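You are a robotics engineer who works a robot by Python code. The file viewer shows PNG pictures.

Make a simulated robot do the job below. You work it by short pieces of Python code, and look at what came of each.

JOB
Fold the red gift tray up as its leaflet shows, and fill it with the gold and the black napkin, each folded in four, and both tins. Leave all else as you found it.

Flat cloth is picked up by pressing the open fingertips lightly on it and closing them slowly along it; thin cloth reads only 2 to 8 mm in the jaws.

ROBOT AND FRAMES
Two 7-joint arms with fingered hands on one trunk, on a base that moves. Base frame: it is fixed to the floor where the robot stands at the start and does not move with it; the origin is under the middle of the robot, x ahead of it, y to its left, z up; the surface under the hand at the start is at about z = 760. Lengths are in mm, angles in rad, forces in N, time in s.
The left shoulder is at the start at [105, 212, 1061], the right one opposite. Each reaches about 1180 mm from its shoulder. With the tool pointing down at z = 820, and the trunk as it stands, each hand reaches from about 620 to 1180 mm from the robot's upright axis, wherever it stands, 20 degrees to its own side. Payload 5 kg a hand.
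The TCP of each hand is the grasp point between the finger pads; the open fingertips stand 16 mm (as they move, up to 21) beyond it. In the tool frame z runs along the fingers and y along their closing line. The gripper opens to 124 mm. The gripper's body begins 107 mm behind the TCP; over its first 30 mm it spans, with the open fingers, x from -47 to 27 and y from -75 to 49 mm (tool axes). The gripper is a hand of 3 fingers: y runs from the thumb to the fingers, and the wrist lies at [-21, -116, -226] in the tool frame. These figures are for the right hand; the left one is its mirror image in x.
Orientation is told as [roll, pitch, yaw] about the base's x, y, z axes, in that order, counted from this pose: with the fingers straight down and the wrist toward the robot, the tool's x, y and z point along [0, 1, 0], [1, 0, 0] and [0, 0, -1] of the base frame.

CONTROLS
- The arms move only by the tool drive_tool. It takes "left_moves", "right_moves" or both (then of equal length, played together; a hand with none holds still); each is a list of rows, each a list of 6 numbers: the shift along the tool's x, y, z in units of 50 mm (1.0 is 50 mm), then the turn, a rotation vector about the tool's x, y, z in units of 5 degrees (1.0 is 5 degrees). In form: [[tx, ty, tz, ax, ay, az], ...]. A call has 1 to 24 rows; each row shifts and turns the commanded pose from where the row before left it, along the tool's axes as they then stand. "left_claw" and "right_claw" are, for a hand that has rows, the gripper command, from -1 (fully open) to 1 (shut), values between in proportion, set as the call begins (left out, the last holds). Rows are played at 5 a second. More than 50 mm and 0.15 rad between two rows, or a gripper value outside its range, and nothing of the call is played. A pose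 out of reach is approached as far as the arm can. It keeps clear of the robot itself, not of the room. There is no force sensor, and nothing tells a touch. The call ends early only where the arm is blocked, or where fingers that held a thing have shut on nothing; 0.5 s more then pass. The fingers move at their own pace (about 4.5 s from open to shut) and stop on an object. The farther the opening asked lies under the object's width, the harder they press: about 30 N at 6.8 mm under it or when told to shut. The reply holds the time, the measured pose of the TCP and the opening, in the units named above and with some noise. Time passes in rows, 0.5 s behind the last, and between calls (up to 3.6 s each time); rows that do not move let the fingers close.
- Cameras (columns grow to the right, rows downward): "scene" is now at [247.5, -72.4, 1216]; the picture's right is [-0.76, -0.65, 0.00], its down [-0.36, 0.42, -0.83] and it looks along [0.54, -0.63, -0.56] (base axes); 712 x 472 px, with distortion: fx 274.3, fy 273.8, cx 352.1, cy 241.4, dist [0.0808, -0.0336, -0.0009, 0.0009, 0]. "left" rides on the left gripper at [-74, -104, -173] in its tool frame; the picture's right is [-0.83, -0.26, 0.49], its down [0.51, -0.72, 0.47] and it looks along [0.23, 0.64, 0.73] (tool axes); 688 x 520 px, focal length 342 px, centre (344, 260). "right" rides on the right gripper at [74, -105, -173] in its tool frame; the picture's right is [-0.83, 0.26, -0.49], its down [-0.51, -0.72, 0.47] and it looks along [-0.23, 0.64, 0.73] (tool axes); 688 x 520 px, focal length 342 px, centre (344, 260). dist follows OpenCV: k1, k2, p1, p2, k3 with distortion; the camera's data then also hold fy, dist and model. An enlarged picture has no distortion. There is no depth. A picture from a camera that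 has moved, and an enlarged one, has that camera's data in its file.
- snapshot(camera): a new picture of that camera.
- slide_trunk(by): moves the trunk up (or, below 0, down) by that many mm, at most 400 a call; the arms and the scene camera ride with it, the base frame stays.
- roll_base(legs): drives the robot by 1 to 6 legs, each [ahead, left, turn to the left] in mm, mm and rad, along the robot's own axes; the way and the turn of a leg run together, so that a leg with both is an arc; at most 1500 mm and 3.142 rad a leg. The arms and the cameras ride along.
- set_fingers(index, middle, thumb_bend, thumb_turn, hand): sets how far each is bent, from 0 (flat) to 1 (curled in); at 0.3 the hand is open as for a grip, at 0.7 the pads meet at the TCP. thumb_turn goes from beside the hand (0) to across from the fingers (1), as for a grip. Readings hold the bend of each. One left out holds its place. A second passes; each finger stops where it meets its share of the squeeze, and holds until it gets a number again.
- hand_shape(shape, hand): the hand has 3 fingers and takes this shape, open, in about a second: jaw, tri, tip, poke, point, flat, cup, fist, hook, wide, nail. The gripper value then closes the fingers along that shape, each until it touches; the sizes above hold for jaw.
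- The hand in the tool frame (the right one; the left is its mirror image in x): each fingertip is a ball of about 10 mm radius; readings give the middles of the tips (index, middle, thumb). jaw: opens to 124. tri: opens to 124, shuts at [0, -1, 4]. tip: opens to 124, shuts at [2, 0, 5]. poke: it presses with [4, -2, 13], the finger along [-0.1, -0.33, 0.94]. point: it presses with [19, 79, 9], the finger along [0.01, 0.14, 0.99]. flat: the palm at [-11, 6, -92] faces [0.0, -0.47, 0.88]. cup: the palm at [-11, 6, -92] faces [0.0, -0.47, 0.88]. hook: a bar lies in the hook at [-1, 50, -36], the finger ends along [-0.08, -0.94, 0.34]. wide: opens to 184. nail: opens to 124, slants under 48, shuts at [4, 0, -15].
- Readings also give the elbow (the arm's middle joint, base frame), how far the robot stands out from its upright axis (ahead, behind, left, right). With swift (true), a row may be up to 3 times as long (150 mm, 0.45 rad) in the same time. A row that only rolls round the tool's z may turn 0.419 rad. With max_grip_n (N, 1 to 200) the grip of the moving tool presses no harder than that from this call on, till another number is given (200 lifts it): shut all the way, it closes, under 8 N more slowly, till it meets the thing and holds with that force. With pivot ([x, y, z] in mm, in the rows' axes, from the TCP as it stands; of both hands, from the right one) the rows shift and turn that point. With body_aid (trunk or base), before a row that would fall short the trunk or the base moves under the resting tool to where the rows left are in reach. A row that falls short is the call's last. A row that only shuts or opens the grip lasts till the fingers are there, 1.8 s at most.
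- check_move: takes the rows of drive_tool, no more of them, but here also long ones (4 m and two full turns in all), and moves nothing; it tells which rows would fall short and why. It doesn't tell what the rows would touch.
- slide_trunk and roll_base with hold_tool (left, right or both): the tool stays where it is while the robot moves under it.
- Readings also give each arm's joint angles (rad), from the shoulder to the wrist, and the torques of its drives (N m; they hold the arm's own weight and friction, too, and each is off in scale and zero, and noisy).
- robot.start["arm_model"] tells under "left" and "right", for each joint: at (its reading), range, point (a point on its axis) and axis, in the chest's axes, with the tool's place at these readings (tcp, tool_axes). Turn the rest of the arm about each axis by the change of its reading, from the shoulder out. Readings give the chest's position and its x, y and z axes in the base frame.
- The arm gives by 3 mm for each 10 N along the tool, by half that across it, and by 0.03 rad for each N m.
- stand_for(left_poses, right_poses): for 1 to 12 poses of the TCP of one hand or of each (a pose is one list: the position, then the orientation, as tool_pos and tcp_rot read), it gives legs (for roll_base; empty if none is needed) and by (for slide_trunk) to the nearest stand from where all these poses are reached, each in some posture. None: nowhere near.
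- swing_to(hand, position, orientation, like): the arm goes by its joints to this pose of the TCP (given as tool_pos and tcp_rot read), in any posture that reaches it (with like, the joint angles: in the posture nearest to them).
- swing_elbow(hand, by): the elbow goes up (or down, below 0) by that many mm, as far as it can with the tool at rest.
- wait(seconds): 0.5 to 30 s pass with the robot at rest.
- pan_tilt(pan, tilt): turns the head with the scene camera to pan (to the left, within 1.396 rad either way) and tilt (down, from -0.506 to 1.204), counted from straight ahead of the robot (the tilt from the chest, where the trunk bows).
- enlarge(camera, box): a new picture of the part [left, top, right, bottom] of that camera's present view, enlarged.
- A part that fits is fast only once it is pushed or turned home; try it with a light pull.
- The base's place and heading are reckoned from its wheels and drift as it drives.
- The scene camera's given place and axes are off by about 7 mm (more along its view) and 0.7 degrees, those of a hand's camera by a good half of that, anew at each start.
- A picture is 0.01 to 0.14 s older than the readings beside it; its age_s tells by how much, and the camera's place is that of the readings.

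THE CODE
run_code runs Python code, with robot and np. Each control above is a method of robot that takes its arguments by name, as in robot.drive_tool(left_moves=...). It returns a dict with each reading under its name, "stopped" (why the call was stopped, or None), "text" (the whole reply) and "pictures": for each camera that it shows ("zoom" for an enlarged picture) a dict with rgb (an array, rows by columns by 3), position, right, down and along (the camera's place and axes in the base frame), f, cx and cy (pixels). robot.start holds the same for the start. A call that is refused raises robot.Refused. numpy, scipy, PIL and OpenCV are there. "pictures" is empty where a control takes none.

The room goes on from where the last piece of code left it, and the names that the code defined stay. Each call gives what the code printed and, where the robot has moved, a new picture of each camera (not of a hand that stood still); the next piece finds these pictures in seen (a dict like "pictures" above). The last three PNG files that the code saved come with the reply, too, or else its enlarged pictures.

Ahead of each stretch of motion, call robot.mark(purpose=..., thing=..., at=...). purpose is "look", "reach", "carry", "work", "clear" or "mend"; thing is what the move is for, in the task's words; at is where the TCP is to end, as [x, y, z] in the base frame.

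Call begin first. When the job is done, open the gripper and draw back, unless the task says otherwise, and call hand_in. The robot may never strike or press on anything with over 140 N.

Request:
begin()

```text
The code runs in /workdir/runs/start0.
clock: 0.0
left_tool_pos: [661.9, -71.5, 910.0]
left_tcp_rot: [-0.002, -0.002, 0.005]
left_width: 123.8
left_shape: jaw
left_bend: [0.3, 0.3, 0.3, 0.97]
left_fingertips: [[-9.1, 70.3, 4.6], [16.1, 72.8, 5.0], [-0.4, -71.6, 1.8]]
left_joint angles: [2.279, 0.456, -1.456, 2.107, 1.035, -1.7, 1.59]
left_joint torques: [41.11, -3.11, 21.43, 1.72, -1.73, 0.29, 0.11]
left_elbow: [548.9, 390.3, 1090.0]
right_tool_pos: [579.6, -600.7, 977.3]
right_tcp_rot: [0.002, -0.005, -0.002]
right_width: 123.6
right_shape: jaw
right_bend: [0.3, 0.3, 0.3, 0.97]
right_fingertips: [[9.3, 70.6, 3.6], [-16.1, 72.0, 4.8], [-0.8, -71.7, 1.3]]
right_joint angles: [0.374, 1.299, 0.834, 1.988, 1.377, -1.532, 0.213]
right_joint torques: [13.23, 38.38, 16.33, -2.62, 0.12, 0.92, 0.82]
right_elbow: [98.9, -680.1, 955.1]
trunk travel left (down, up): [-249.0, 314.0]
robot x, y, heading: [-0.3, 3.6, 0.002]
stands out: [760.0, 300.0, 460.0, 760.0]
chest position: [88.7, 0.1, 1072.8]
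chest axes: [[0.7941, 0.0001, -0.6077], [-0.0001, 1.0, 0.0], [0.6077, 0.0001, 0.7941]]
head pan, tilt: [-0.864, 0.592]
at 0 s; pictures: scene, right, left
```

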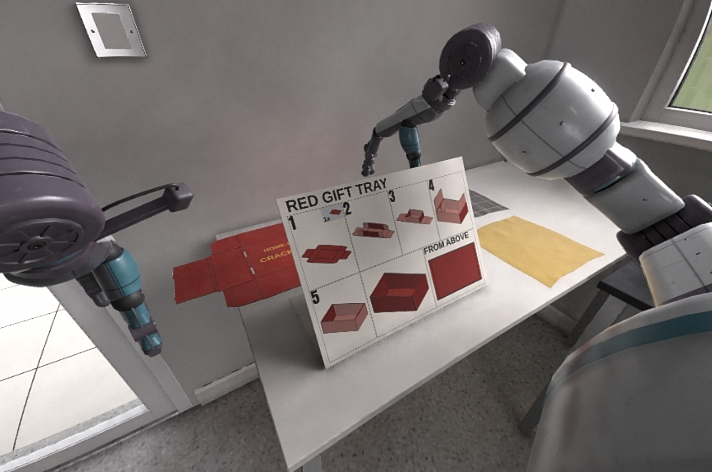

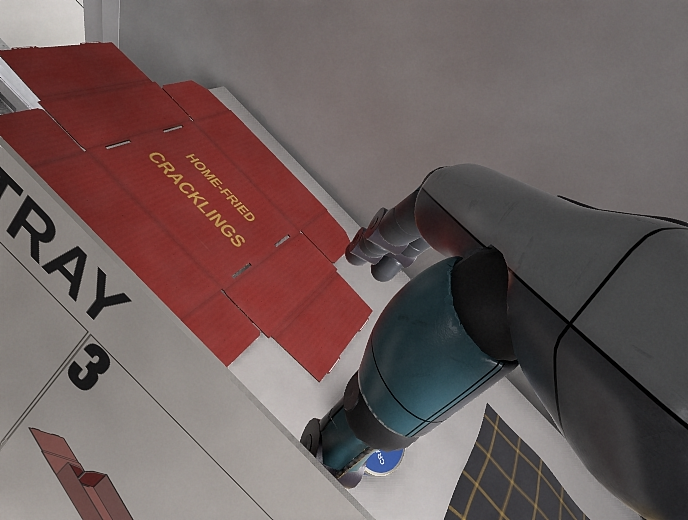

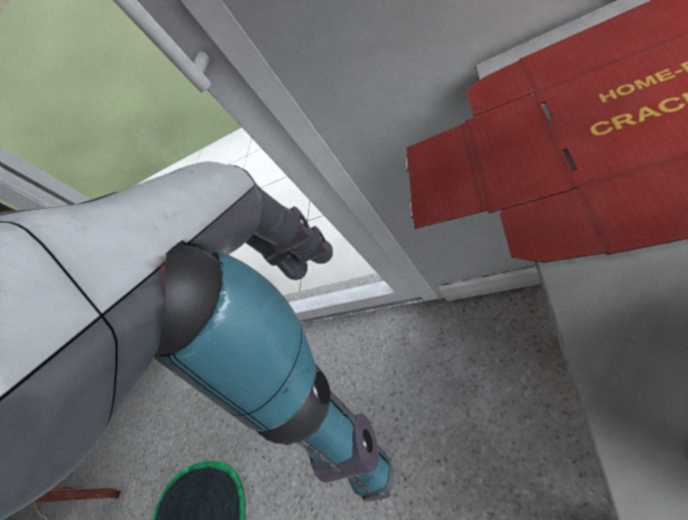

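```python
from PIL import Image
import cv2
print(robot.start.keys())
for k,v in robot.start['pictures'].items():
    print(k,{a:b for a,b in v.items() if a!='rgb'})
print(robot.start['arm_model'])
r=robot.enlarge(camera='scene',box=[270,150,500,380])
print(r['text'])
r=robot.enlarge(camera='scene',box=[280,190,400,290])
r=robot.enlarge(camera='scene',box=[380,165,490,275])
```

```text
dict_keys(['stopped', 'text', 'clock', 'left_tool_pos', 'left_tcp_rot', 'left_width', 'left_shape', 'left_bend', 'left_fingertips', 'left_joint angles', 'left_joint torques', 'left_elbow', 'right_tool_pos', 'right_tcp_rot', 'right_width', 'right_shape', 'right_bend', 'right_fingertips', 'right_joint angles', 'right_joint torques', 'right_elbow', 'trunk travel left (down, up)', 'robot x, y, heading', 'stands out', 'chest position', 'chest axes', 'head pan, tilt', 'pictures', 'arm_model'])
scene {'position': array([ 247.5,  -72.4, 1216. ]), 'right': array([-0.7601, -0.6499,  0.    ]), 'down': array([-0.3624,  0.4238, -0.8301]), 'along': array([ 0.5394, -0.6309, -0.5576]), 'f': 274.3, 'cx': 352.1, 'cy': 241.4, 'fy': 273.8, 'dist': array([ 0.0808, -0.0336, -0.0009,  0.0009,  0.    ]), 'model': 'radial', 'age_s': 0.075}
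right {'position': array([ 474.3, -527.6, 1150.3]), 'right': array([ 0.2581, -0.8311,  0.4926]), 'down': array([-0.7201, -0.5054, -0.4754]), 'along': array([ 0.6441, -0.232 , -0.7289]), 'f': 342.4, 'cx': 344.0, 'cy': 260.0, 'age_s': 0.091}
left {'position': array([ 558.4, -144.9, 1084. ]), 'right': array([-0.256 , -0.8332, -0.4902]), 'down': array([-0.7246,  0.5011, -0.4732]), 'along': array([ 0.6399,  0.2341, -0.7319]), 'f': 342.4, 'cx': 344.0, 'cy': 260.0, 'age_s': 0.093}
{'left': {'at': [2.27992, 0.45571, -1.4563, 2.10644, 1.03515, -1.7003, 1.59069], 'range': [[-1.15192, 2.96706], [-0.40143, 2.56563], [-2.56563, 2.56563], [0.03491, 2.51327], [-2.86234, 2.86234], [-2.00713, 2.00713], [-3.00197, 3.00197]], 'point': [[20.0, 127.9, 0.0], [20.0, 211.7, 0.0], [117.8, 274.9, 83.9], [355.3, 390.3, 293.1], [363.1, 247.4, 320.9], [325.2, -50.5, 327.2], [378.2, -50.4, 312.5]], 'axis': [[0.0, -1.0, 0.0], [-0.6512, 0.0, 0.7589], [-0.6815, -0.4401, -0.5847], [0.6851, -0.1026, -0.7212], [0.1264, 0.9918, -0.021], [-0.2673, 0.0136, -0.9635], [-0.9636, -0.0017, 0.2674]], 'slides': [False, False, False, False, False, False, False], 'tcp': [554.4, -71.7, 218.9], 'tool_axes': [[-0.0033, 1.0, -0.0055], [0.7934, 0.006, 0.6087], [0.6087, -0.0024, -0.7934]]}, 'right': {'at': [0.37333, 1.29852, 0.83479, 1.9881, 1.37706, -1.5331, 0.21276], 'range': [[-1.15192, 2.96706], [-0.40143, 2.56563], [-2.56563, 2.56563], [0.03491, 2.51327], [-2.86234, 2.86234], [-2.00713, 2.00713], [-3.00197, 3.00197]], 'point': [[20.0, -128.0, 0.0], [20.0, -211.7, 0.0], [34.1, -350.0, -35.9], [80.0, -679.7, -87.1], [130.0, -684.8, 49.7], [218.3, -622.2, 329.9], [271.3, -622.2, 315.4]], 'axis': [[0.0, -1.0, 0.0], [-0.9311, 0.0, -0.3647], [0.098, -0.9632, -0.2503], [-0.9259, -0.1805, 0.3319], [0.2938, 0.2083, 0.9329], [0.0549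, -0.978, 0.2011], [0.9647, -0.0001, -0.2634]], 'slides': [False, False, False, False, False, False, False], 'tcp': [447.8, -600.8, 222.4], 'tool_axes': [[0.0008, 1.0, 0.0026], [0.7909, -0.0022, 0.6119], [0.6119, 0.0016, -0.7909]]}}
2.09 times; it has an f, cx and cy of its own
at 0 s; pictures: 002_zoom.png, 003_zoom.png, 004_zoom.png
```

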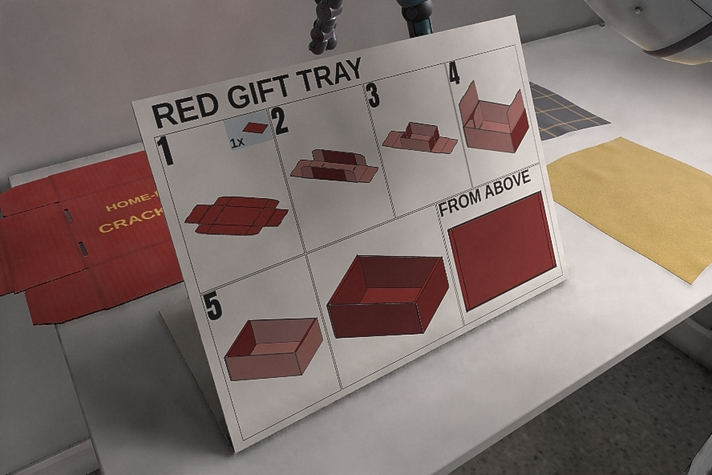

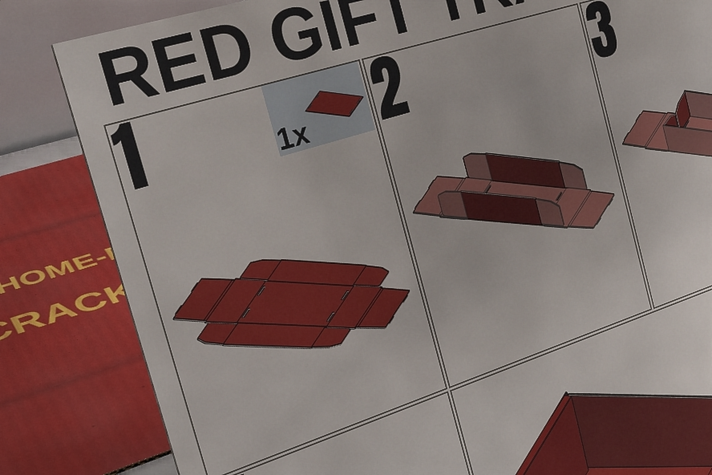

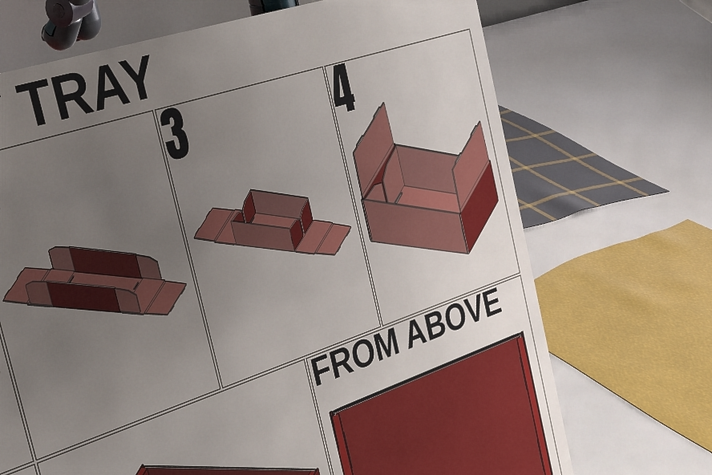

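```python
r=robot.enlarge(camera='scene',box=[305,255,445,365])
r=robot.enlarge(camera='scene',box=[410,175,490,235])
r=robot.enlarge(camera='scene',box=[345,200,445,250])
```

```text
at 0 s; pictures: 005_zoom.png, 006_zoom.png, 007_zoom.png
```

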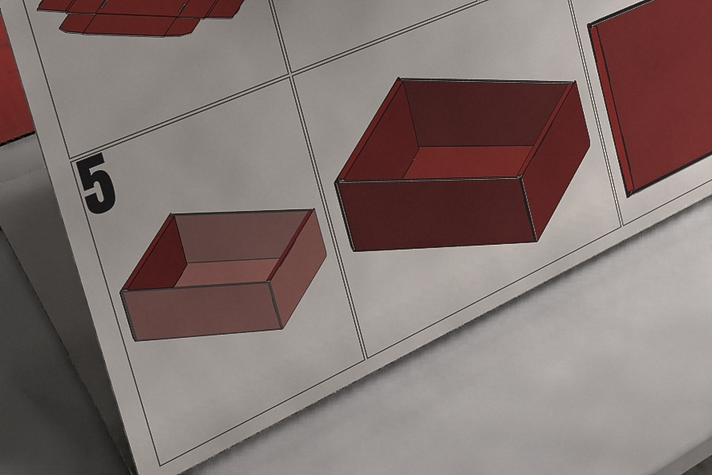

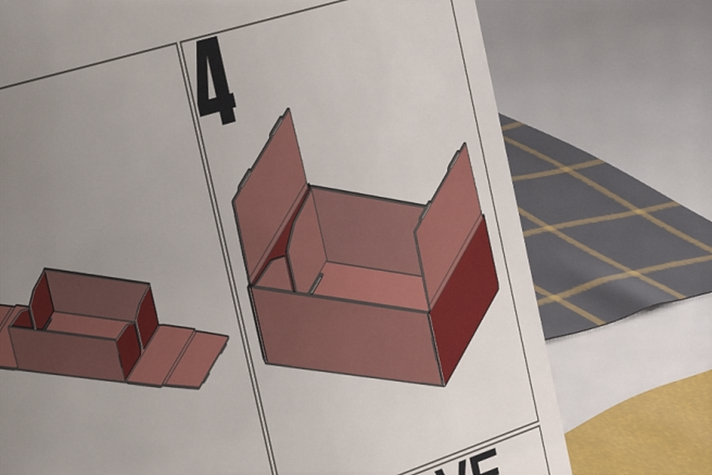

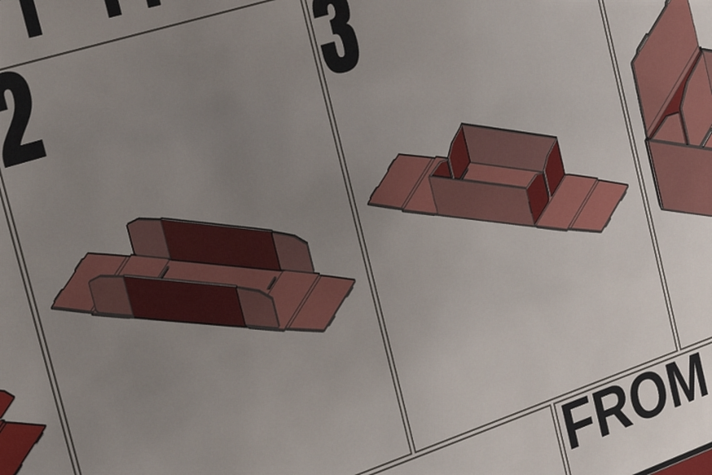

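```python
r=robot.enlarge(camera='right',box=[0,20,390,390])
r=robot.enlarge(camera='left',box=[390,0,688,280])
r=robot.enlarge(camera='scene',box=[150,190,330,340])
```

```text
at 0 s; pictures: 008_zoom.png, 009_zoom.png, 010_zoom.png
```

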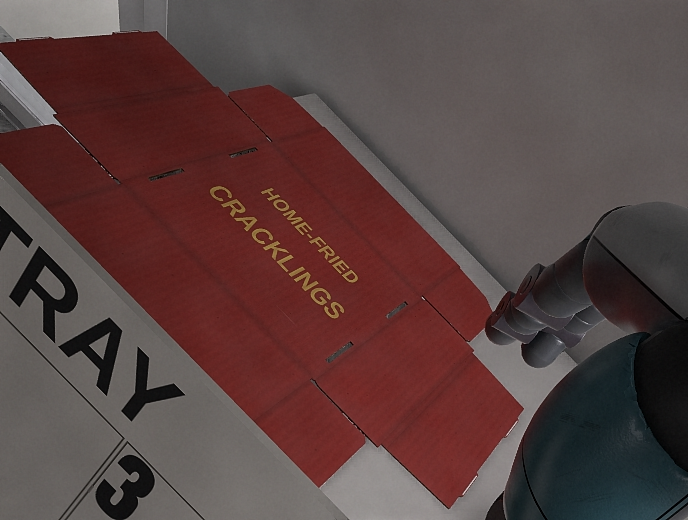

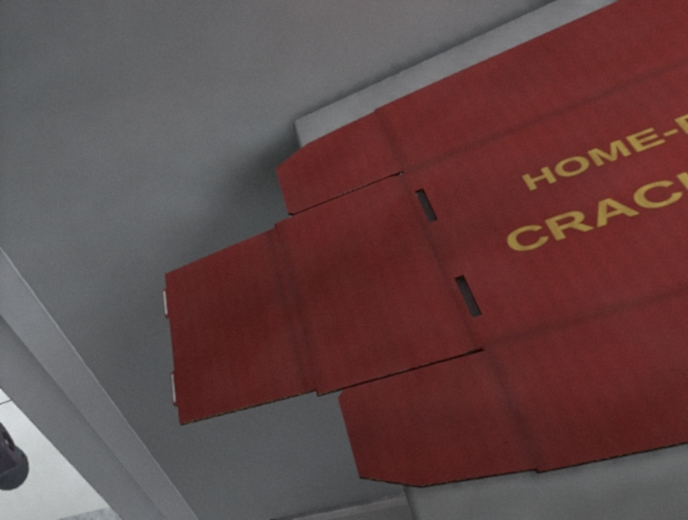

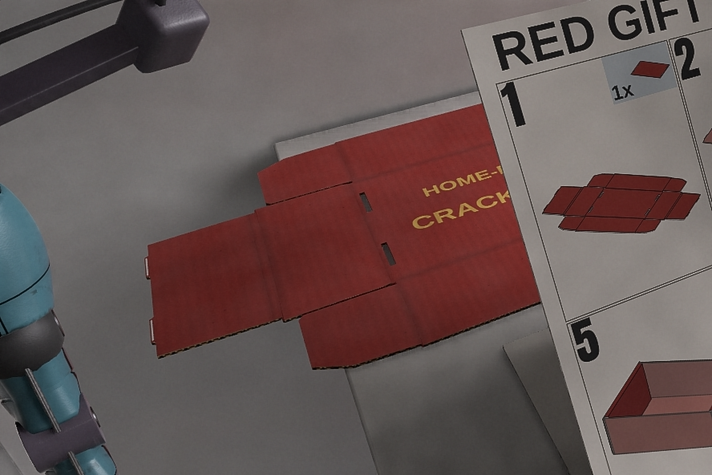

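```python
def ray(cam,u,v):
    fy=cam.get('fy',cam['f'])
    if 'dist' in cam and cam['dist'] is not None:
        K=np.array([[cam['f'],0,cam['cx']],[0,fy,cam['cy']],[0,0,1.]])
        p=cv2.undistortPointsIter(np.array([[[u,v]]],float),K,np.array(cam['dist'],float),None,None,(cv2.TERM_CRITERIA_COUNT|cv2.TERM_CRITERIA_EPS,100,1e-9))[0,0]
        x,y=p
    else:
        x=(u-cam['cx'])/cam['f']; y=(v-cam['cy'])/fy
    d=x*np.array(cam['right'])+y*np.array(cam['down'])+np.array(cam['along'])
    return np.array(cam['position'],float),d/np.linalg.norm(d)
def onz(cam,u,v,z=760):
    o,d=ray(cam,u,v); t=(z-o[2])/d[2]; return o+t*d
def proj(cam,P):
    P=np.atleast_2d(np.array(P,float))-np.array(cam['position'])
    x=P@np.array(cam['right']);y=P@np.array(cam['down']);z=P@np.array(cam['along'])
    zz=np.where(z>1e-6,z,np.nan)
    x=x/zz;y=y/zz
    if 'dist' in cam and cam['dist'] is not None:
        k1,k2,p1,p2,k3=cam['dist']; r2=x*x+y*y
        s=1+k1*r2+k2*r2*r2+k3*r2**3
        bad=r2>3.2
        x,y=x*s+2*p1*x*y+p2*(r2+2*x*x), y*s+p1*(r2+2*y*y)+2*p2*x*y
        x=np.where(bad,np.nan,x)
    return np.stack([cam['f']*x+cam['cx'],cam.get('fy',cam['f'])*y+cam['cy']],1)
def tri(obs):
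    A=np.zeros((3,3));b=np.zeros(3);rs=[]
    for cam,u,v in obs:
        o,d=ray(cam,u,v);M=np.eye(3)-np.outer(d,d);A+=M;b+=M@o;rs.append((o,M))
    P=np.linalg.solve(A,b)
    return P,[np.linalg.norm(M@(P-o)) for o,M in rs]
def ortho(cam,xr,yr,z=760,s=1.0,grid=50,name=None):
    # picture: up = +x, left = +y
    xs=np.arange(xr[1],xr[0],-1/s);ys=np.arange(yr[1],yr[0],-1/s)
    X,Y=np.meshgrid(xs,ys,indexing='ij')
    uv=proj(cam,np.stack([X.ravel(),Y.ravel(),np.full(X.size,z)],1))
    uv=np.nan_to_num(uv,nan=-10).astype(np.float32)
    im=cv2.remap(np.ascontiguousarray(cam['rgb']),uv[:,0].reshape(X.shape),uv[:,1].reshape(X.shape),cv2.INTER_CUBIC)
    im=im.copy()
    if grid:
        ov=im.copy()
        for x in range(int(np.ceil(xr[0]/grid))*grid,int(xr[1])+1,grid):
            r=int(round((xr[1]-x)*s));cv2.line(ov,(0,r),(im.shape[1],r),(0,255,255),1)
        for y in range(int(np.ceil(yr[0]/grid))*grid,int(yr[1])+1,grid):
            c=int(round((yr[1]-y)*s));cv2.line(ov,(c,0),(c,im.shape[0]),(0,255,255),1)
        im=cv2.addWeighted(ov,0.25,im,0.75,0)
        for x in range(int(np.ceil(xr[0]/grid))*grid,int(xr[1])+1,grid):
            r=int(round((xr[1]-x)*s));cv2.putText(im,str(x),(2,r-2),0,0.35,(255,255,0),1)
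        for y in range(int(np.ceil(yr[0]/grid))*grid,int(yr[1])+1,grid):
            c=int(round((yr[1]-y)*s));cv2.putText(im,str(y),(c+2,10),0,0.35,(255,255,0),1)
    if name: Image.fromarray(im).save(name)
    return im
S0=robot.start['pictures']
ortho(S0['scene'],(0,1000),(-1400,0),s=0.8,grid=100,name='o1.png')
ortho(S0['right'],(400,1000),(-1000,0),s=1.1,name='o2.png')
ortho(S0['left'],(400,1000),(-700,0),s=1.3,name='o3.png');
```

```text
at 0 s; pictures: o1.png, o2.png, o3.png
```

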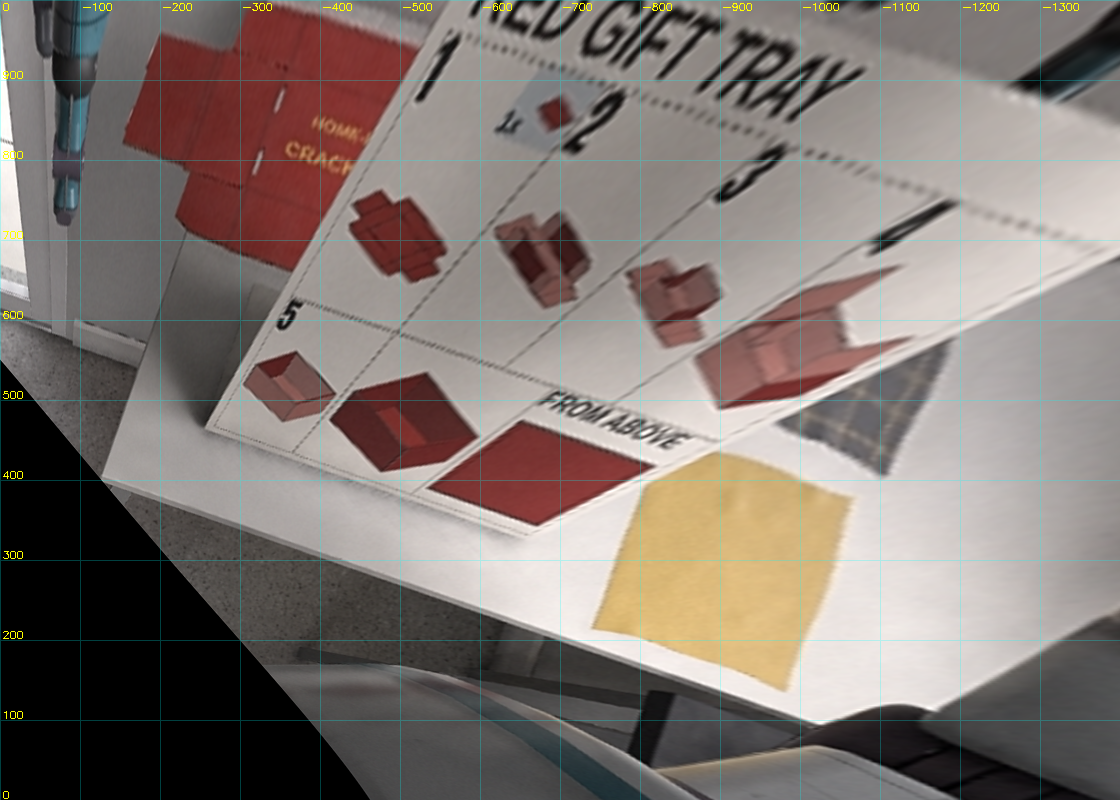

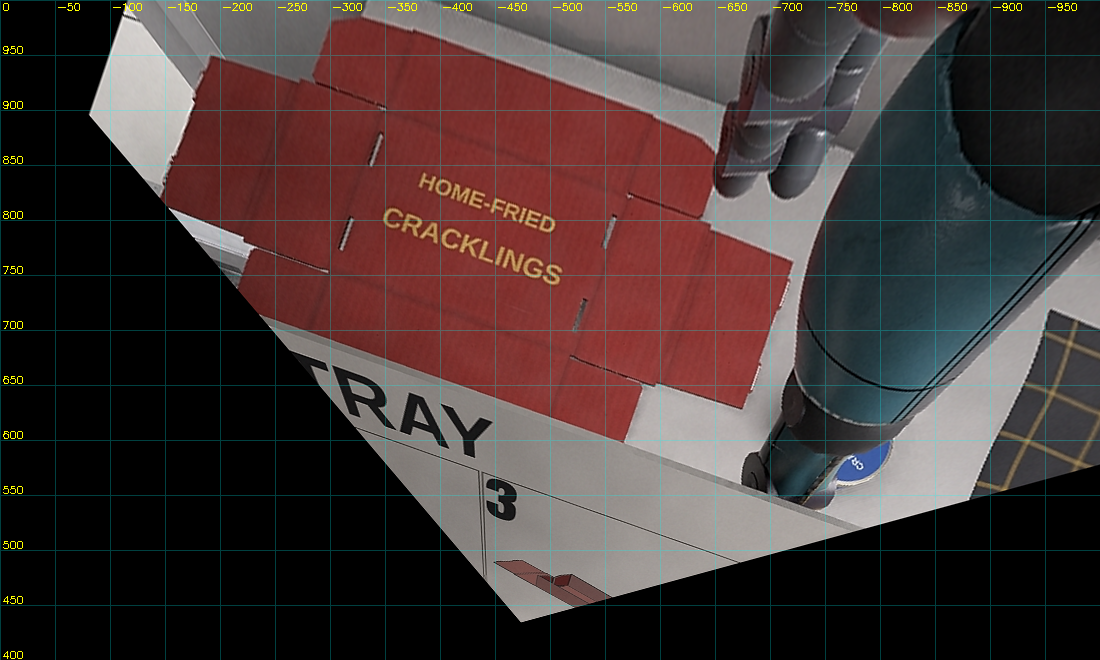

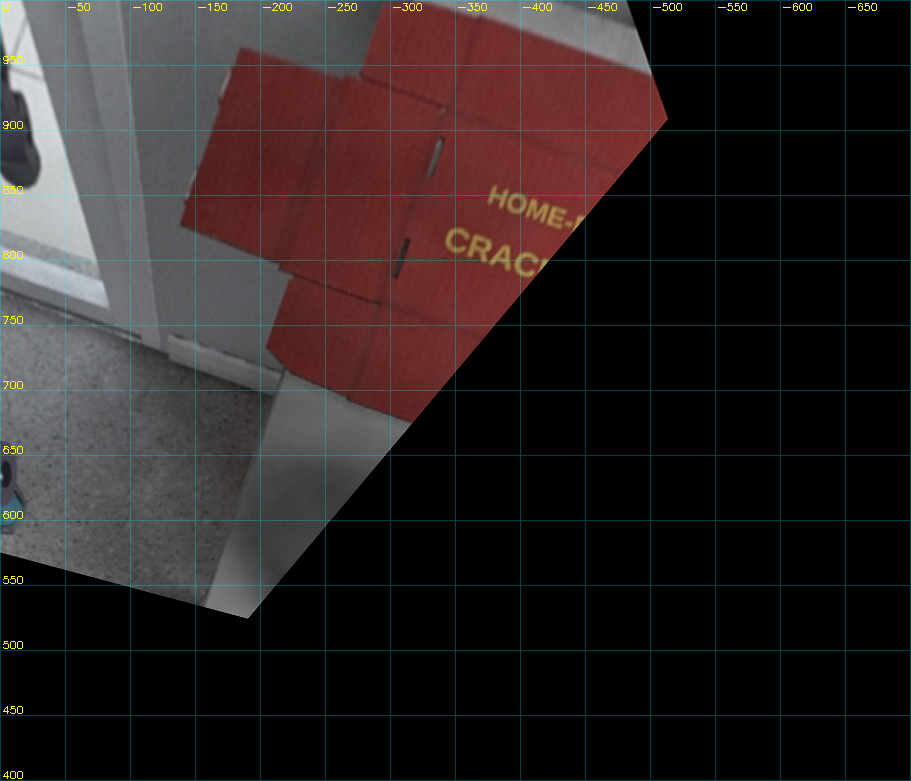

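```python
robot.mark(purpose='look',thing='the table with napkins and tins',at=[579.6,-600.7,977.3])
r=robot.pan_tilt(pan=-1.3,tilt=0.3)
print(r['text'])
SA=r['pictures']
```

```text
clock: 1.3
left_tool_pos: [661.9, -71.6, 910.1]
left_tcp_rot: [-0.002, -0.002, 0.005]
left_width: 123.8
left_shape: jaw
left_bend: [0.3, 0.3, 0.3, 0.97]
left_fingertips: [[-9.1, 70.3, 4.6], [16.1, 72.8, 5.0], [-0.4, -71.6, 1.8]]
left_joint angles: [2.279, 0.456, -1.456, 2.107, 1.035, -1.7, 1.59]
left_joint torques: [40.7, -2.83, 21.59, 1.93, -1.79, 0.28, 0.19]
left_elbow: [548.9, 390.3, 1090.0]
right_tool_pos: [579.6, -600.7, 977.3]
right_tcp_rot: [0.002, -0.005, -0.002]
right_width: 123.6
right_shape: jaw
right_bend: [0.3, 0.3, 0.3, 0.97]
right_fingertips: [[9.3, 70.6, 3.6], [-16.1, 72.0, 4.8], [-0.8, -71.7, 1.3]]
right_joint angles: [0.374, 1.299, 0.834, 1.988, 1.377, -1.532, 0.213]
right_joint torques: [11.75, 37.61, 16.71, -3.21, 0.03, 0.93, 0.88]
right_elbow: [98.9, -680.1, 955.1]
trunk travel left (down, up): [-249.0, 314.0]
robot x, y, heading: [-0.3, 3.6, 0.002]
stands out: [760.0, 300.0, 460.0, 760.0]
chest position: [88.7, 0.1, 1072.8]
chest axes: [[0.7942, 0.0001, -0.6077], [-0.0001, 1.0, 0.0], [0.6077, 0.0001, 0.7942]]
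head pan, tilt: [-1.3, 0.302]
at 1 s; pictures: scene
```

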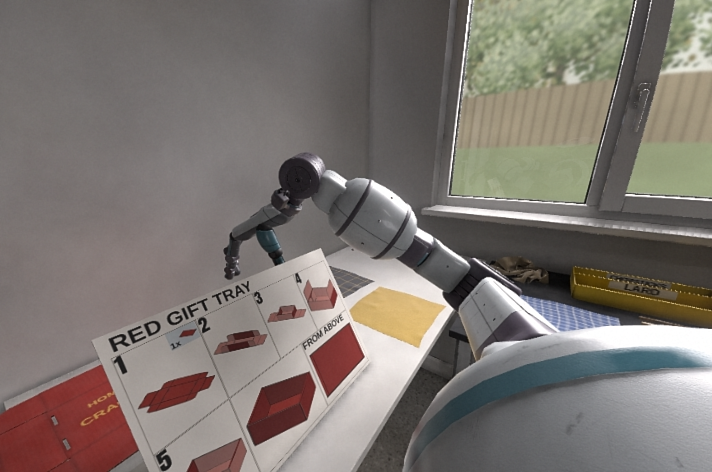

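```python
print({a:b for a,b in SA['scene'].items() if a!='rgb'})
r=robot.pan_tilt(pan=0.35,tilt=0.6)
SB=r['pictures']
print({a:b for a,b in SB['scene'].items() if a!='rgb'})
```

```text
Traceback (most recent call last):
  File "code6", line 2, in <module>
    print({a:b for a,b in SA['scene'].items() if a!='rgb'})
                          ~~^^^^^^^^^
KeyError: 'scene'
at 1 s; pictures: none, as the robot has not moved
```

```python
def snap(c): return robot.snapshot(camera=c)['pictures'][c]
def info(c): return {a:b for a,b in c.items() if a!='rgb'}
SA=snap('scene'); print(info(SA))
r=robot.enlarge(camera='scene',box=[300,220,712,420])
r=robot.pan_tilt(pan=0.35,tilt=0.6)
SB=snap('scene'); print(info(SB))
```

```text
{'position': array([ 212.5,  -97.4, 1244.7]), 'right': array([-0.9636, -0.2673,  0.    ]), 'down': array([-0.0793,  0.286 , -0.9549]), 'along': array([ 0.2552, -0.9202, -0.2968]), 'f': 274.3, 'cx': 352.1, 'cy': 241.4, 'fy': 273.8, 'dist': array([ 0.0808, -0.0336, -0.0009,  0.0009,  0.    ]), 'model': 'radial', 'age_s': 0.102}
{'position': array([ 274.8,   32.8, 1215. ]), 'right': array([ 0.3437, -0.9391,  0.    ]), 'down': array([-0.5316, -0.1946, -0.8243]), 'along': array([ 0.7741,  0.2833, -0.5661]), 'f': 274.3, 'cx': 352.1, 'cy': 241.4, 'fy': 273.8, 'dist': array([ 0.0808, -0.0336, -0.0009,  0.0009,  0.    ]), 'model': 'radial', 'age_s': 0.074}
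at 3 s; pictures: scene, 014_zoom.png
```

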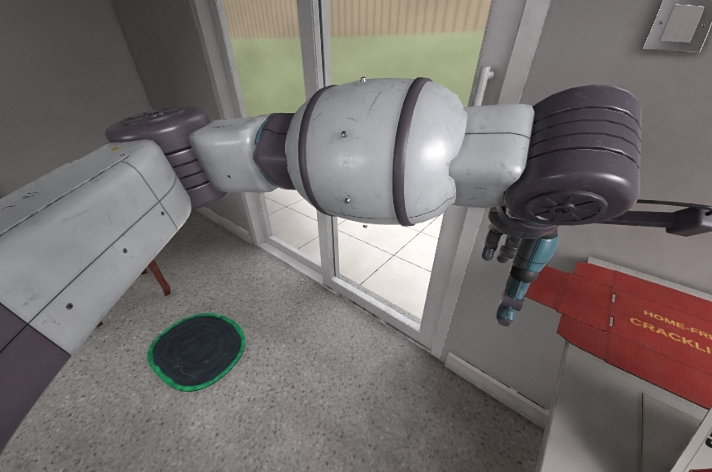

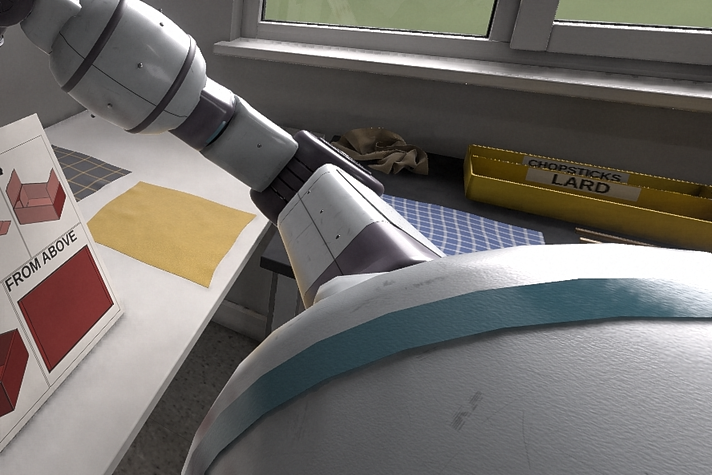

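```python
sc=S0['scene'];cr=S0['right'];cl=S0['left']
print('leaf TL',tri([(sc,275,198),(SA,92,339)]))
print('leaf TR',tri([(sc,462,156),(SA,320,248)]))
print('leaf BL',onz(sc,325,368),'BR',onz(sc,487,288),onz(SA,371,366))
for n,(u,v) in dict(FL=(288,470),F2=(620,262),BL=(217,236),BR=(505,161)).items(): print(n,onz(sc,u,v))
print(onz(cl,476,64),onz(cr,224,87),onz(SB,586,258))
print('table right back', onz(SA,367,251), onz(SA,455,310))
print('corner of inner flap near',tri([(sc,175,303),(cl,416,228)]),tri([(sc,173,268),(cl,407,147)]))
print(tri([(sc,173,268),(cl,407,147),(cr,111,42)]))
print('wall/floor',onz(SB,445,372,0),onz(SB,545,425,0),onz(SB,262,245,0),onz(SB,420,335,0),onz(SB,197,350,0),onz(SB,168,293,0))
```

```text
leaf TL (array([ 608.76244603, -304.26794752, 1023.02775393]), [np.float64(1.9556683457108133), np.float64(1.9556683457109614)])
leaf TR (array([ 464.23409218, -701.60877475, 1026.74199321]), [np.float64(1.5268272942364465), np.float64(1.5268272942365708)])
leaf BL [ 465.95456463 -254.7983524   760.        ] BR [ 321.00687416 -644.33708258  760.        ] [ 315.64587438 -638.67687615  760.        ]
FL [ 403.49296078 -125.65597283  760.        ]
F2 [ 103.06183566 -962.51131018  760.        ]
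BL [1017.68520873 -345.11549312  760.        ]
BR [  575.57794593 -1643.4851045    760.        ]
[1034.92103686 -331.30066398  760.        ] [1015.76412787 -341.91638377  760.        ] [1033.07594956 -335.26109558  760.        ]
table right back [  506.1632427  -1454.45259611   760.        ] [ 102.94404203 -960.23660838  760.        ]
corner of inner flap near (array([ 809.48315733, -144.9503656 ,  776.0978452 ]), [np.float64(5.432177957652447), np.float64(5.43217795765234)]) (array([ 931.94256783, -188.77795796,  779.99216885]), [np.float64(6.856296177302435), np.float64(6.8562961773023465)])
(array([ 950.42396428, -191.88137523,  764.26468936]), [np.float64(6.222149178847504), np.float64(8.237191826382052), np.float64(3.994006753226357)])
wall/floor [1092.24932561 -118.34220311    0.        ] [1010.61916036 -491.8265119     0.        ] [1654.28026407 1268.93218369    0.        ] [1251.09585768   15.84997837    0.        ] [ 796.23548968 1028.8101032     0.        ] [1040.36222496 1490.42097062    0.        ]
at 3 s; pictures: none, as the robot has not moved
```

```python
def brief(r):
    keys=['clock','stopped','left_tool_pos','left_tcp_rot','left_width','left_bend','left_joint angles','left_elbow','right_tool_pos','right_tcp_rot','right_width','right_bend','right_joint angles','right_elbow','trunk travel left (down, up)','robot x, y, heading','chest position','head pan, tilt']
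    for k in keys:
        if k in r and r[k] is not None: print(k,':',np.array(r[k]).tolist() if not isinstance(r[k],str) else r[k])
robot.mark(purpose='look',thing='the red gift tray blank, napkins and tins behind the leaflet',at=[579.6,-600.7,1277])
r=robot.slide_trunk(by=300)
r=robot.pan_tilt(pan=-0.85,tilt=0.8)
print(r['text'])
S1={c:snap(c) for c in ['scene','left','right']}
print(info(S1['scene']))
```

```text
clock: 9.4
left_tool_pos: [662.4, -71.5, 1209.1]
left_tcp_rot: [-0.005, -0.003, 0.005]
left_width: 123.8
left_shape: jaw
left_bend: [0.3, 0.3, 0.3, 0.97]
left_fingertips: [[-9.1, 70.3, 4.6], [16.1, 72.8, 5.0], [-0.4, -71.6, 1.8]]
left_joint angles: [1.475, 0.358, -1.107, 1.901, 0.759, -1.834, 1.227]
left_joint torques: [44.96, -4.7, 20.81, 6.65, -1.57, 0.62, 0.2]
left_elbow: [463.0, 348.9, 1258.0]
right_tool_pos: [579.9, -600.5, 1276.6]
right_tcp_rot: [0.0, -0.005, -0.002]
right_width: 123.6
right_shape: jaw
right_bend: [0.3, 0.3, 0.3, 0.97]
right_fingertips: [[9.3, 70.6, 3.6], [-16.1, 72.0, 4.8], [-0.8, -71.7, 1.3]]
right_joint angles: [0.466, 1.389, 0.161, 1.824, 1.351, -1.417, 0.223]
right_joint torques: [18.59, 38.5, 17.63, -2.83, 0.22, 0.98, 0.78]
right_elbow: [72.9, -682.9, 1299.9]
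trunk travel left (down, up): [-549.0, 14.0]
robot x, y, heading: [-0.3, 3.6, 0.002]
stands out: [760.0, 260.0, 430.0, 760.0]
chest position: [-3.2, -0.0, 1370.3]
chest axes: [[0.9842, 0.0001, -0.1771], [-0.0001, 1.0, 0.0], [0.1771, 0.0, 0.9842]]
head pan, tilt: [-0.85, 0.801]
{'position': array([ 104.5,  -64.8, 1529.8]), 'right': array([-0.7515, -0.6597,  0.    ]), 'down': array([-0.4737,  0.5396, -0.696 ]), 'along': array([ 0.4591, -0.5231, -0.718 ]), 'f': 274.3, 'cx': 352.1, 'cy': 241.4, 'fy': 273.8, 'dist': array([ 0.0808, -0.0336, -0.0009,  0.0009,  0.    ]), 'model': 'radial', 'age_s': 0.102}
at 9 s; pictures: scene, right, left
```

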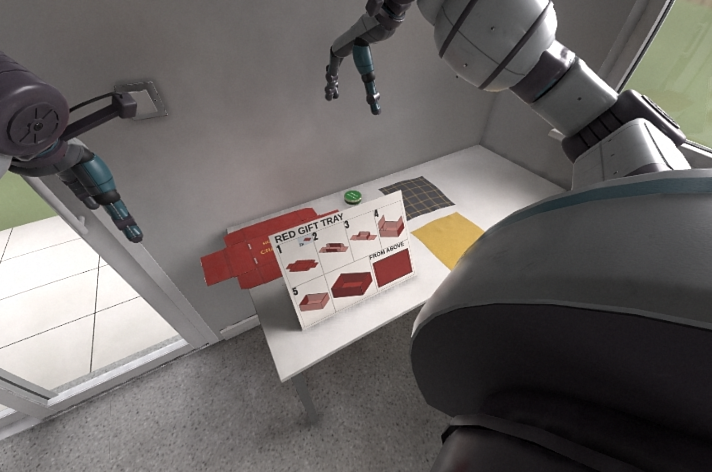

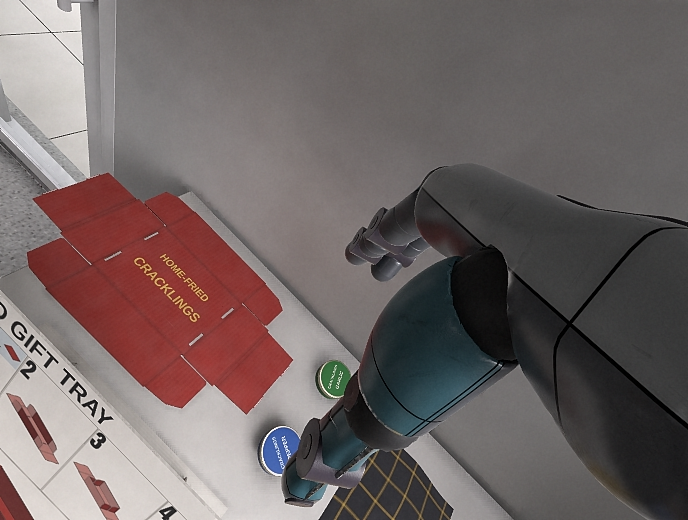

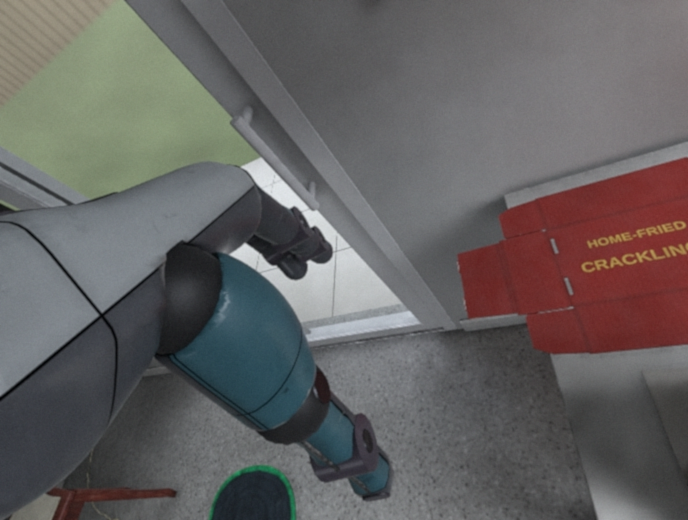

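```python
Zr=robot.enlarge(camera='right',box=[10,160,330,430])['pictures']['zoom']
Zs=robot.enlarge(camera='scene',box=[190,130,580,400])['pictures']['zoom']
Zl=robot.enlarge(camera='left',box=[440,150,688,400])['pictures']['zoom']
Zr2=robot.enlarge(camera='right',box=[130,320,460,520])['pictures']['zoom']
TH=np.radians(-19.6)
def Rz(a): return np.array([[np.cos(a),-np.sin(a),0],[np.sin(a),np.cos(a),0],[0,0,1.]])
RT=Rz(TH)
def T(p): return RT.T@np.array(p,float)   # base -> table axes
def B(p): return RT@np.array(p,float)
def tcam(c):
    d=dict(c)
    for k in ['position','right','down','along']: d[k]=RT.T@np.array(c[k],float)
    return d
ortho(tcam(Zs),(350,1150),(-1500,200),s=0.7,grid=100,name='o1.png')
ortho(tcam(Zr),(650,1100),(-500,200),z=763,s=1.6,name='o2.png')
ortho(tcam(Zr2),(550,1100),(-1000,-250),s=1.4,name='o3.png');
```

```text
at 9 s; pictures: o1.png, o2.png, o3.png
```

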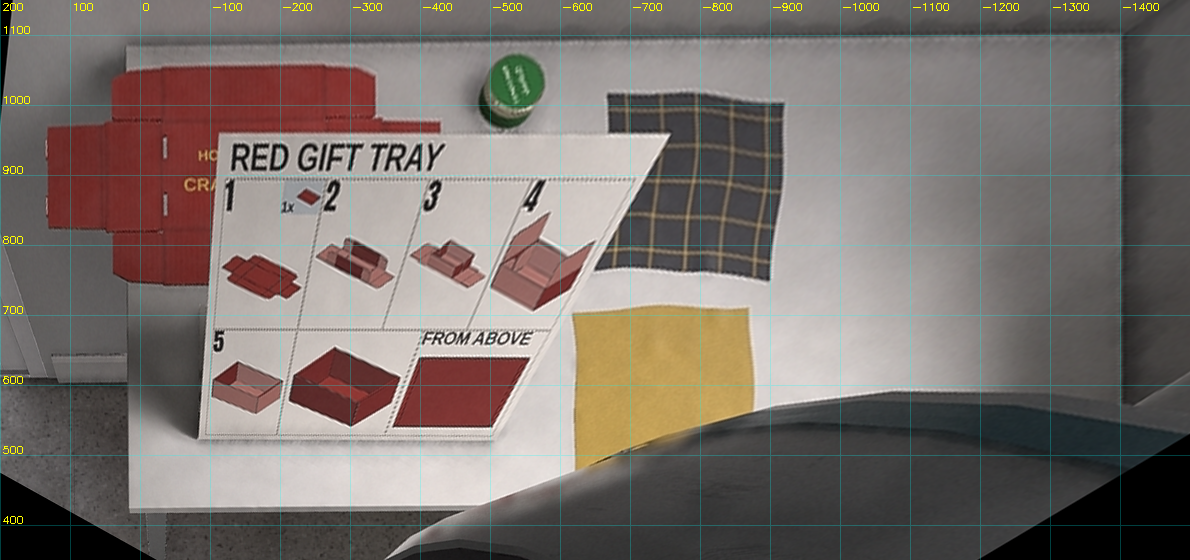

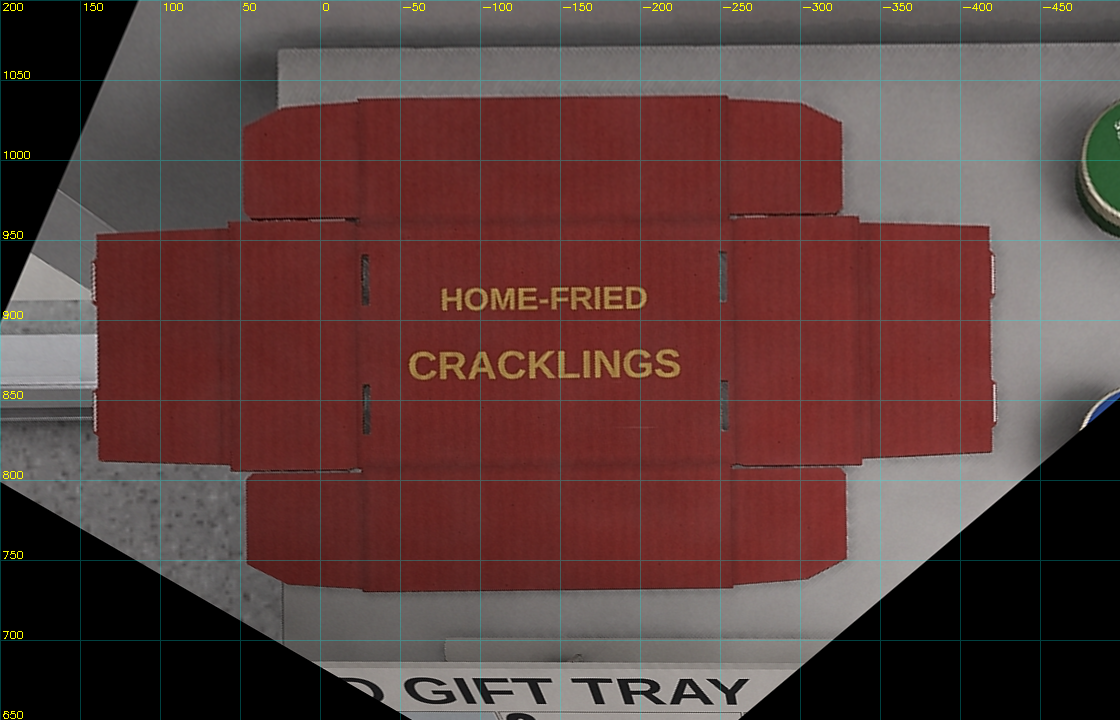

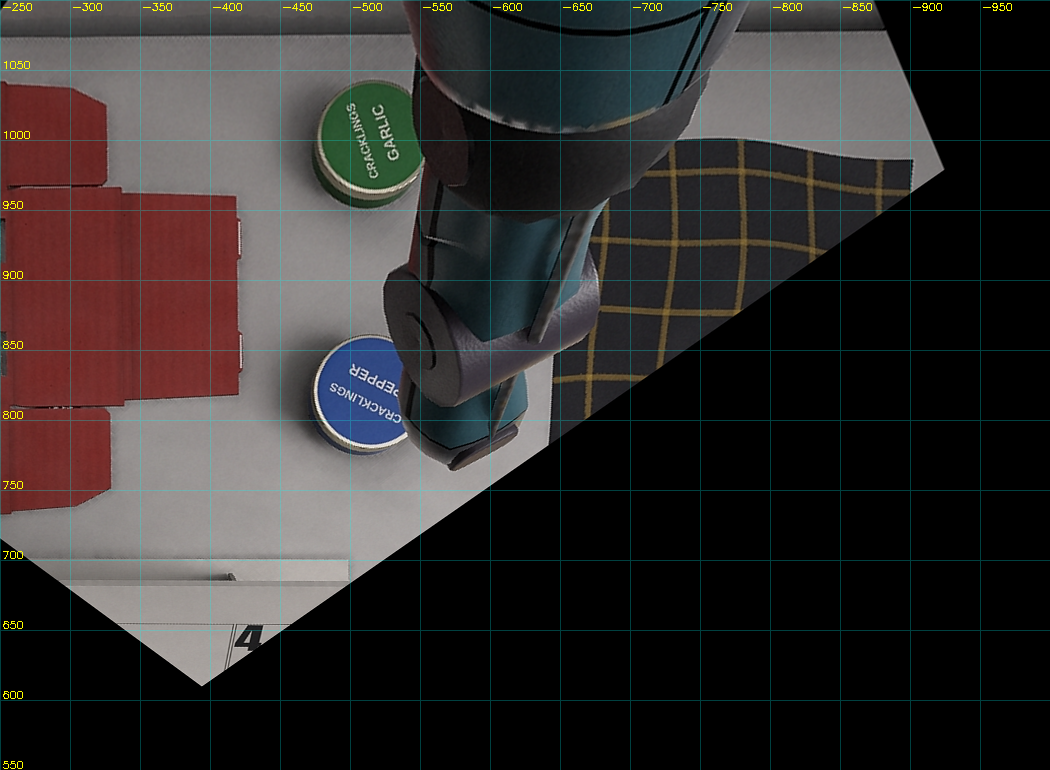

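```python
Zh=robot.enlarge(camera='scene',box=[290,0,490,133])['pictures']['zoom']
Zh2=robot.enlarge(camera='scene',box=[0,50,300,250])['pictures']['zoom']
Zb=robot.enlarge(camera='right',box=[20,165,170,280])['pictures']['zoom']
```

```text
at 9 s; pictures: 028_zoom.png, 029_zoom.png, 030_zoom.png
```

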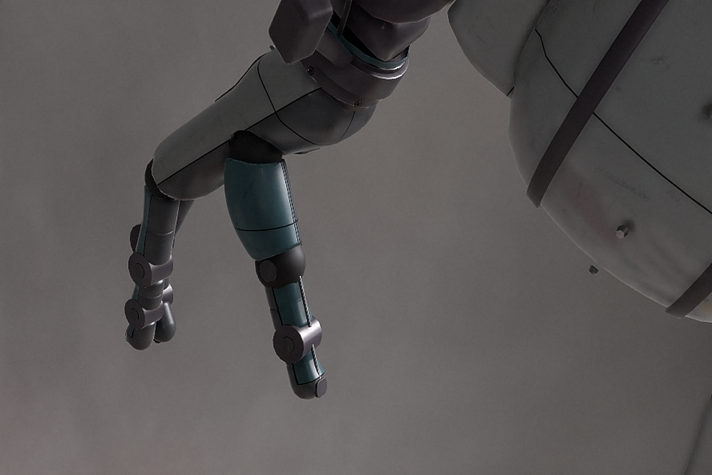

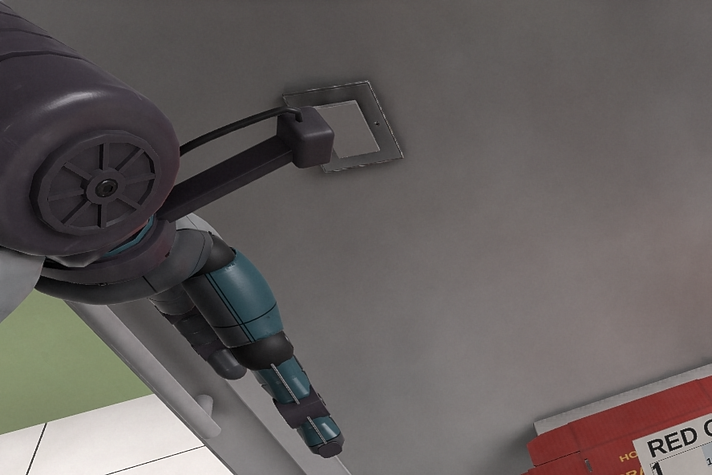

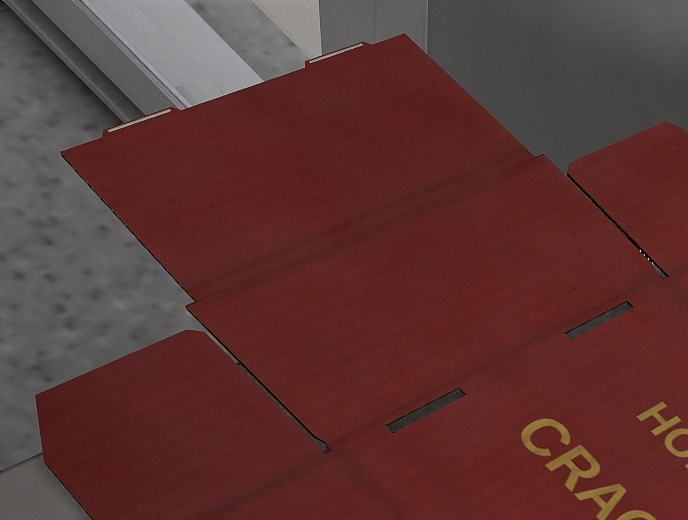

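```python
from scipy.spatial.transform import Rotation as Rot
R0=np.array([[0,1,0],[1,0,0],[0,0,-1.]]).T   # columns tool x,y,z
def rpy2R(rpy): return Rot.from_euler('xyz',rpy).as_matrix()@R0
def R2rpy(R): return Rot.from_matrix(R@R0.T).as_euler('xyz')
ST=r
def pose(h,st=None):
    st=st or ST
    return np.array(st[h+'_tool_pos'],float),rpy2R(st[h+'_tcp_rot'])
p,R=pose('right')
def intool(cam,u,v,x,p,R):
    o,d=ray(cam,u,v);o=R.T@(o-p);d=R.T@d;t=(x-o[0])/d[0];return o+t*d
for n,(u,v,x) in dict(knuck=(152,172,22),pip=(137,268,22),dip=(131,312,21),tip=(138,337,9),mtip=(164,331,-16),thb=(255,148,0),thmcp=(268,272,14),thip=(286,345,16),thtip=(308,383,0),palm_top=(262,55,-5),cam=(300,25,74)).items():
    print(n,intool(Zh,u,v,x,p,R).round(0))
print(proj(Zh,[p+R@np.array(t) for t in ST['right_fingertips']]))
for n,(u,v,x) in dict(tip=(356,254,9),mtip=(382,270,-16),thtip=(335,470,0)).items():
    print(n,intool(S1['right'],u,v,x,p,R).round(0))
print(proj(S1['right'],[p+R@np.array(t) for t in ST['right_fingertips']]))
AM=robot.start['arm_model']
def rotax(a,t):
    return Rot.from_rotvec(np.array(a)/np.linalg.norm(a)*t).as_matrix()
def fk(h,q,cp,cR):
    m=AM[h];R=np.eye(3);t=np.zeros(3);pts=[];axs=[]
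    for i in range(7):
        pt=np.array(m['point'][i]);ax=np.array(m['axis'][i]);ax=ax/np.linalg.norm(ax)
        pts.append(cp+cR@(R@pt+t));axs.append(cR@R@ax)
        Ri=rotax(ax,q[i]-m['at'][i]);ti=pt-Ri@pt
        t=R@ti+t;R=R@Ri
    return cp+cR@(R@np.array(m['tcp'])+t),cR@R@np.array(m['tool_axes']).T,np.array(pts),np.array(axs)
def chest(st=None):
    st=st or ST
    return np.array(st['chest position'],float),np.array(st['chest axes'],float).T
for h in ['left','right']:
    P,RR,pts,axs=fk(h,ST[h+'_joint angles'],*chest())
    print(h,P.round(1),R2rpy(RR).round(3),ST[h+'_tool_pos'],pts.round(0).tolist(),ST[h+'_elbow'])
    print('wrist in tool',RR.T@(pts[5]-P),RR.T@(pts[6]-P),RR.T@axs[6])
```

```text
knuck [  22.   34. -104.]
pip [ 22.  51. -48.]
dip [ 21.  60. -19.]
tip [ 9. 67.  1.]
mtip [-16.  66.   3.]
thb [   0.  -29. -121.]
thmcp [ 14. -53. -64.]
thip [ 16. -71. -27.]
thtip [  0. -78.  -2.]
palm_top [  -5.  -29. -163.]
cam [  74. -116. -189.]
[[134.38211107 339.18688406]
 [157.90739137 330.98391276]
 [300.87744618 384.74829035]]
tip [ 9. 63.  6.]
mtip [-16.  66.   8.]
thtip [  0. -78. -29.]
[[359.7065064  245.34427312]
 [386.25811105 261.89887378]
 [310.87960245 457.36608055]]
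left [ 663.   -70.5 1209.4] [-0.006 -0.004  0.007] [662.4, -71.5, 1209.1] [[16.0, 128.0, 1367.0], [16.0, 212.0, 1367.0], [146.0, 262.0, 1330.0], [463.0, 349.0, 1258.0], [514.0, 224.0, 1311.0], [546.0, -49.0, 1434.0], [579.0, -49.0, 1390.0]] [463.0, 348.9, 1258.0]
wrist in tool [  21.35472532 -115.79734507 -225.49456603] [  21.36358046  -82.69618111 -181.5684439 ] [-3.97393663e-06 -6.01763399e-01 -7.98693308e-01]
right [ 579.8 -600.3 1275.8] [-0.001 -0.004 -0.001] [579.9, -600.5, 1276.6] [[16.0, -128.0, 1367.0], [17.0, -212.0, 1367.0], [24.0, -353.0, 1342.0], [73.0, -683.0, 1299.0], [205.0, -687.0, 1362.0], [463.0, -621.0, 1501.0], [496.0, -621.0, 1457.0]] [72.9, -682.9, 1299.9]
wrist in tool [ -21.30761904 -115.68676667 -225.49060909] [ -21.30248227  -82.64119551 -181.59121156] [7.94364253e-08 6.01807725e-01 7.98623771e-01]
at 9 s; pictures: none, as the robot has not moved
```

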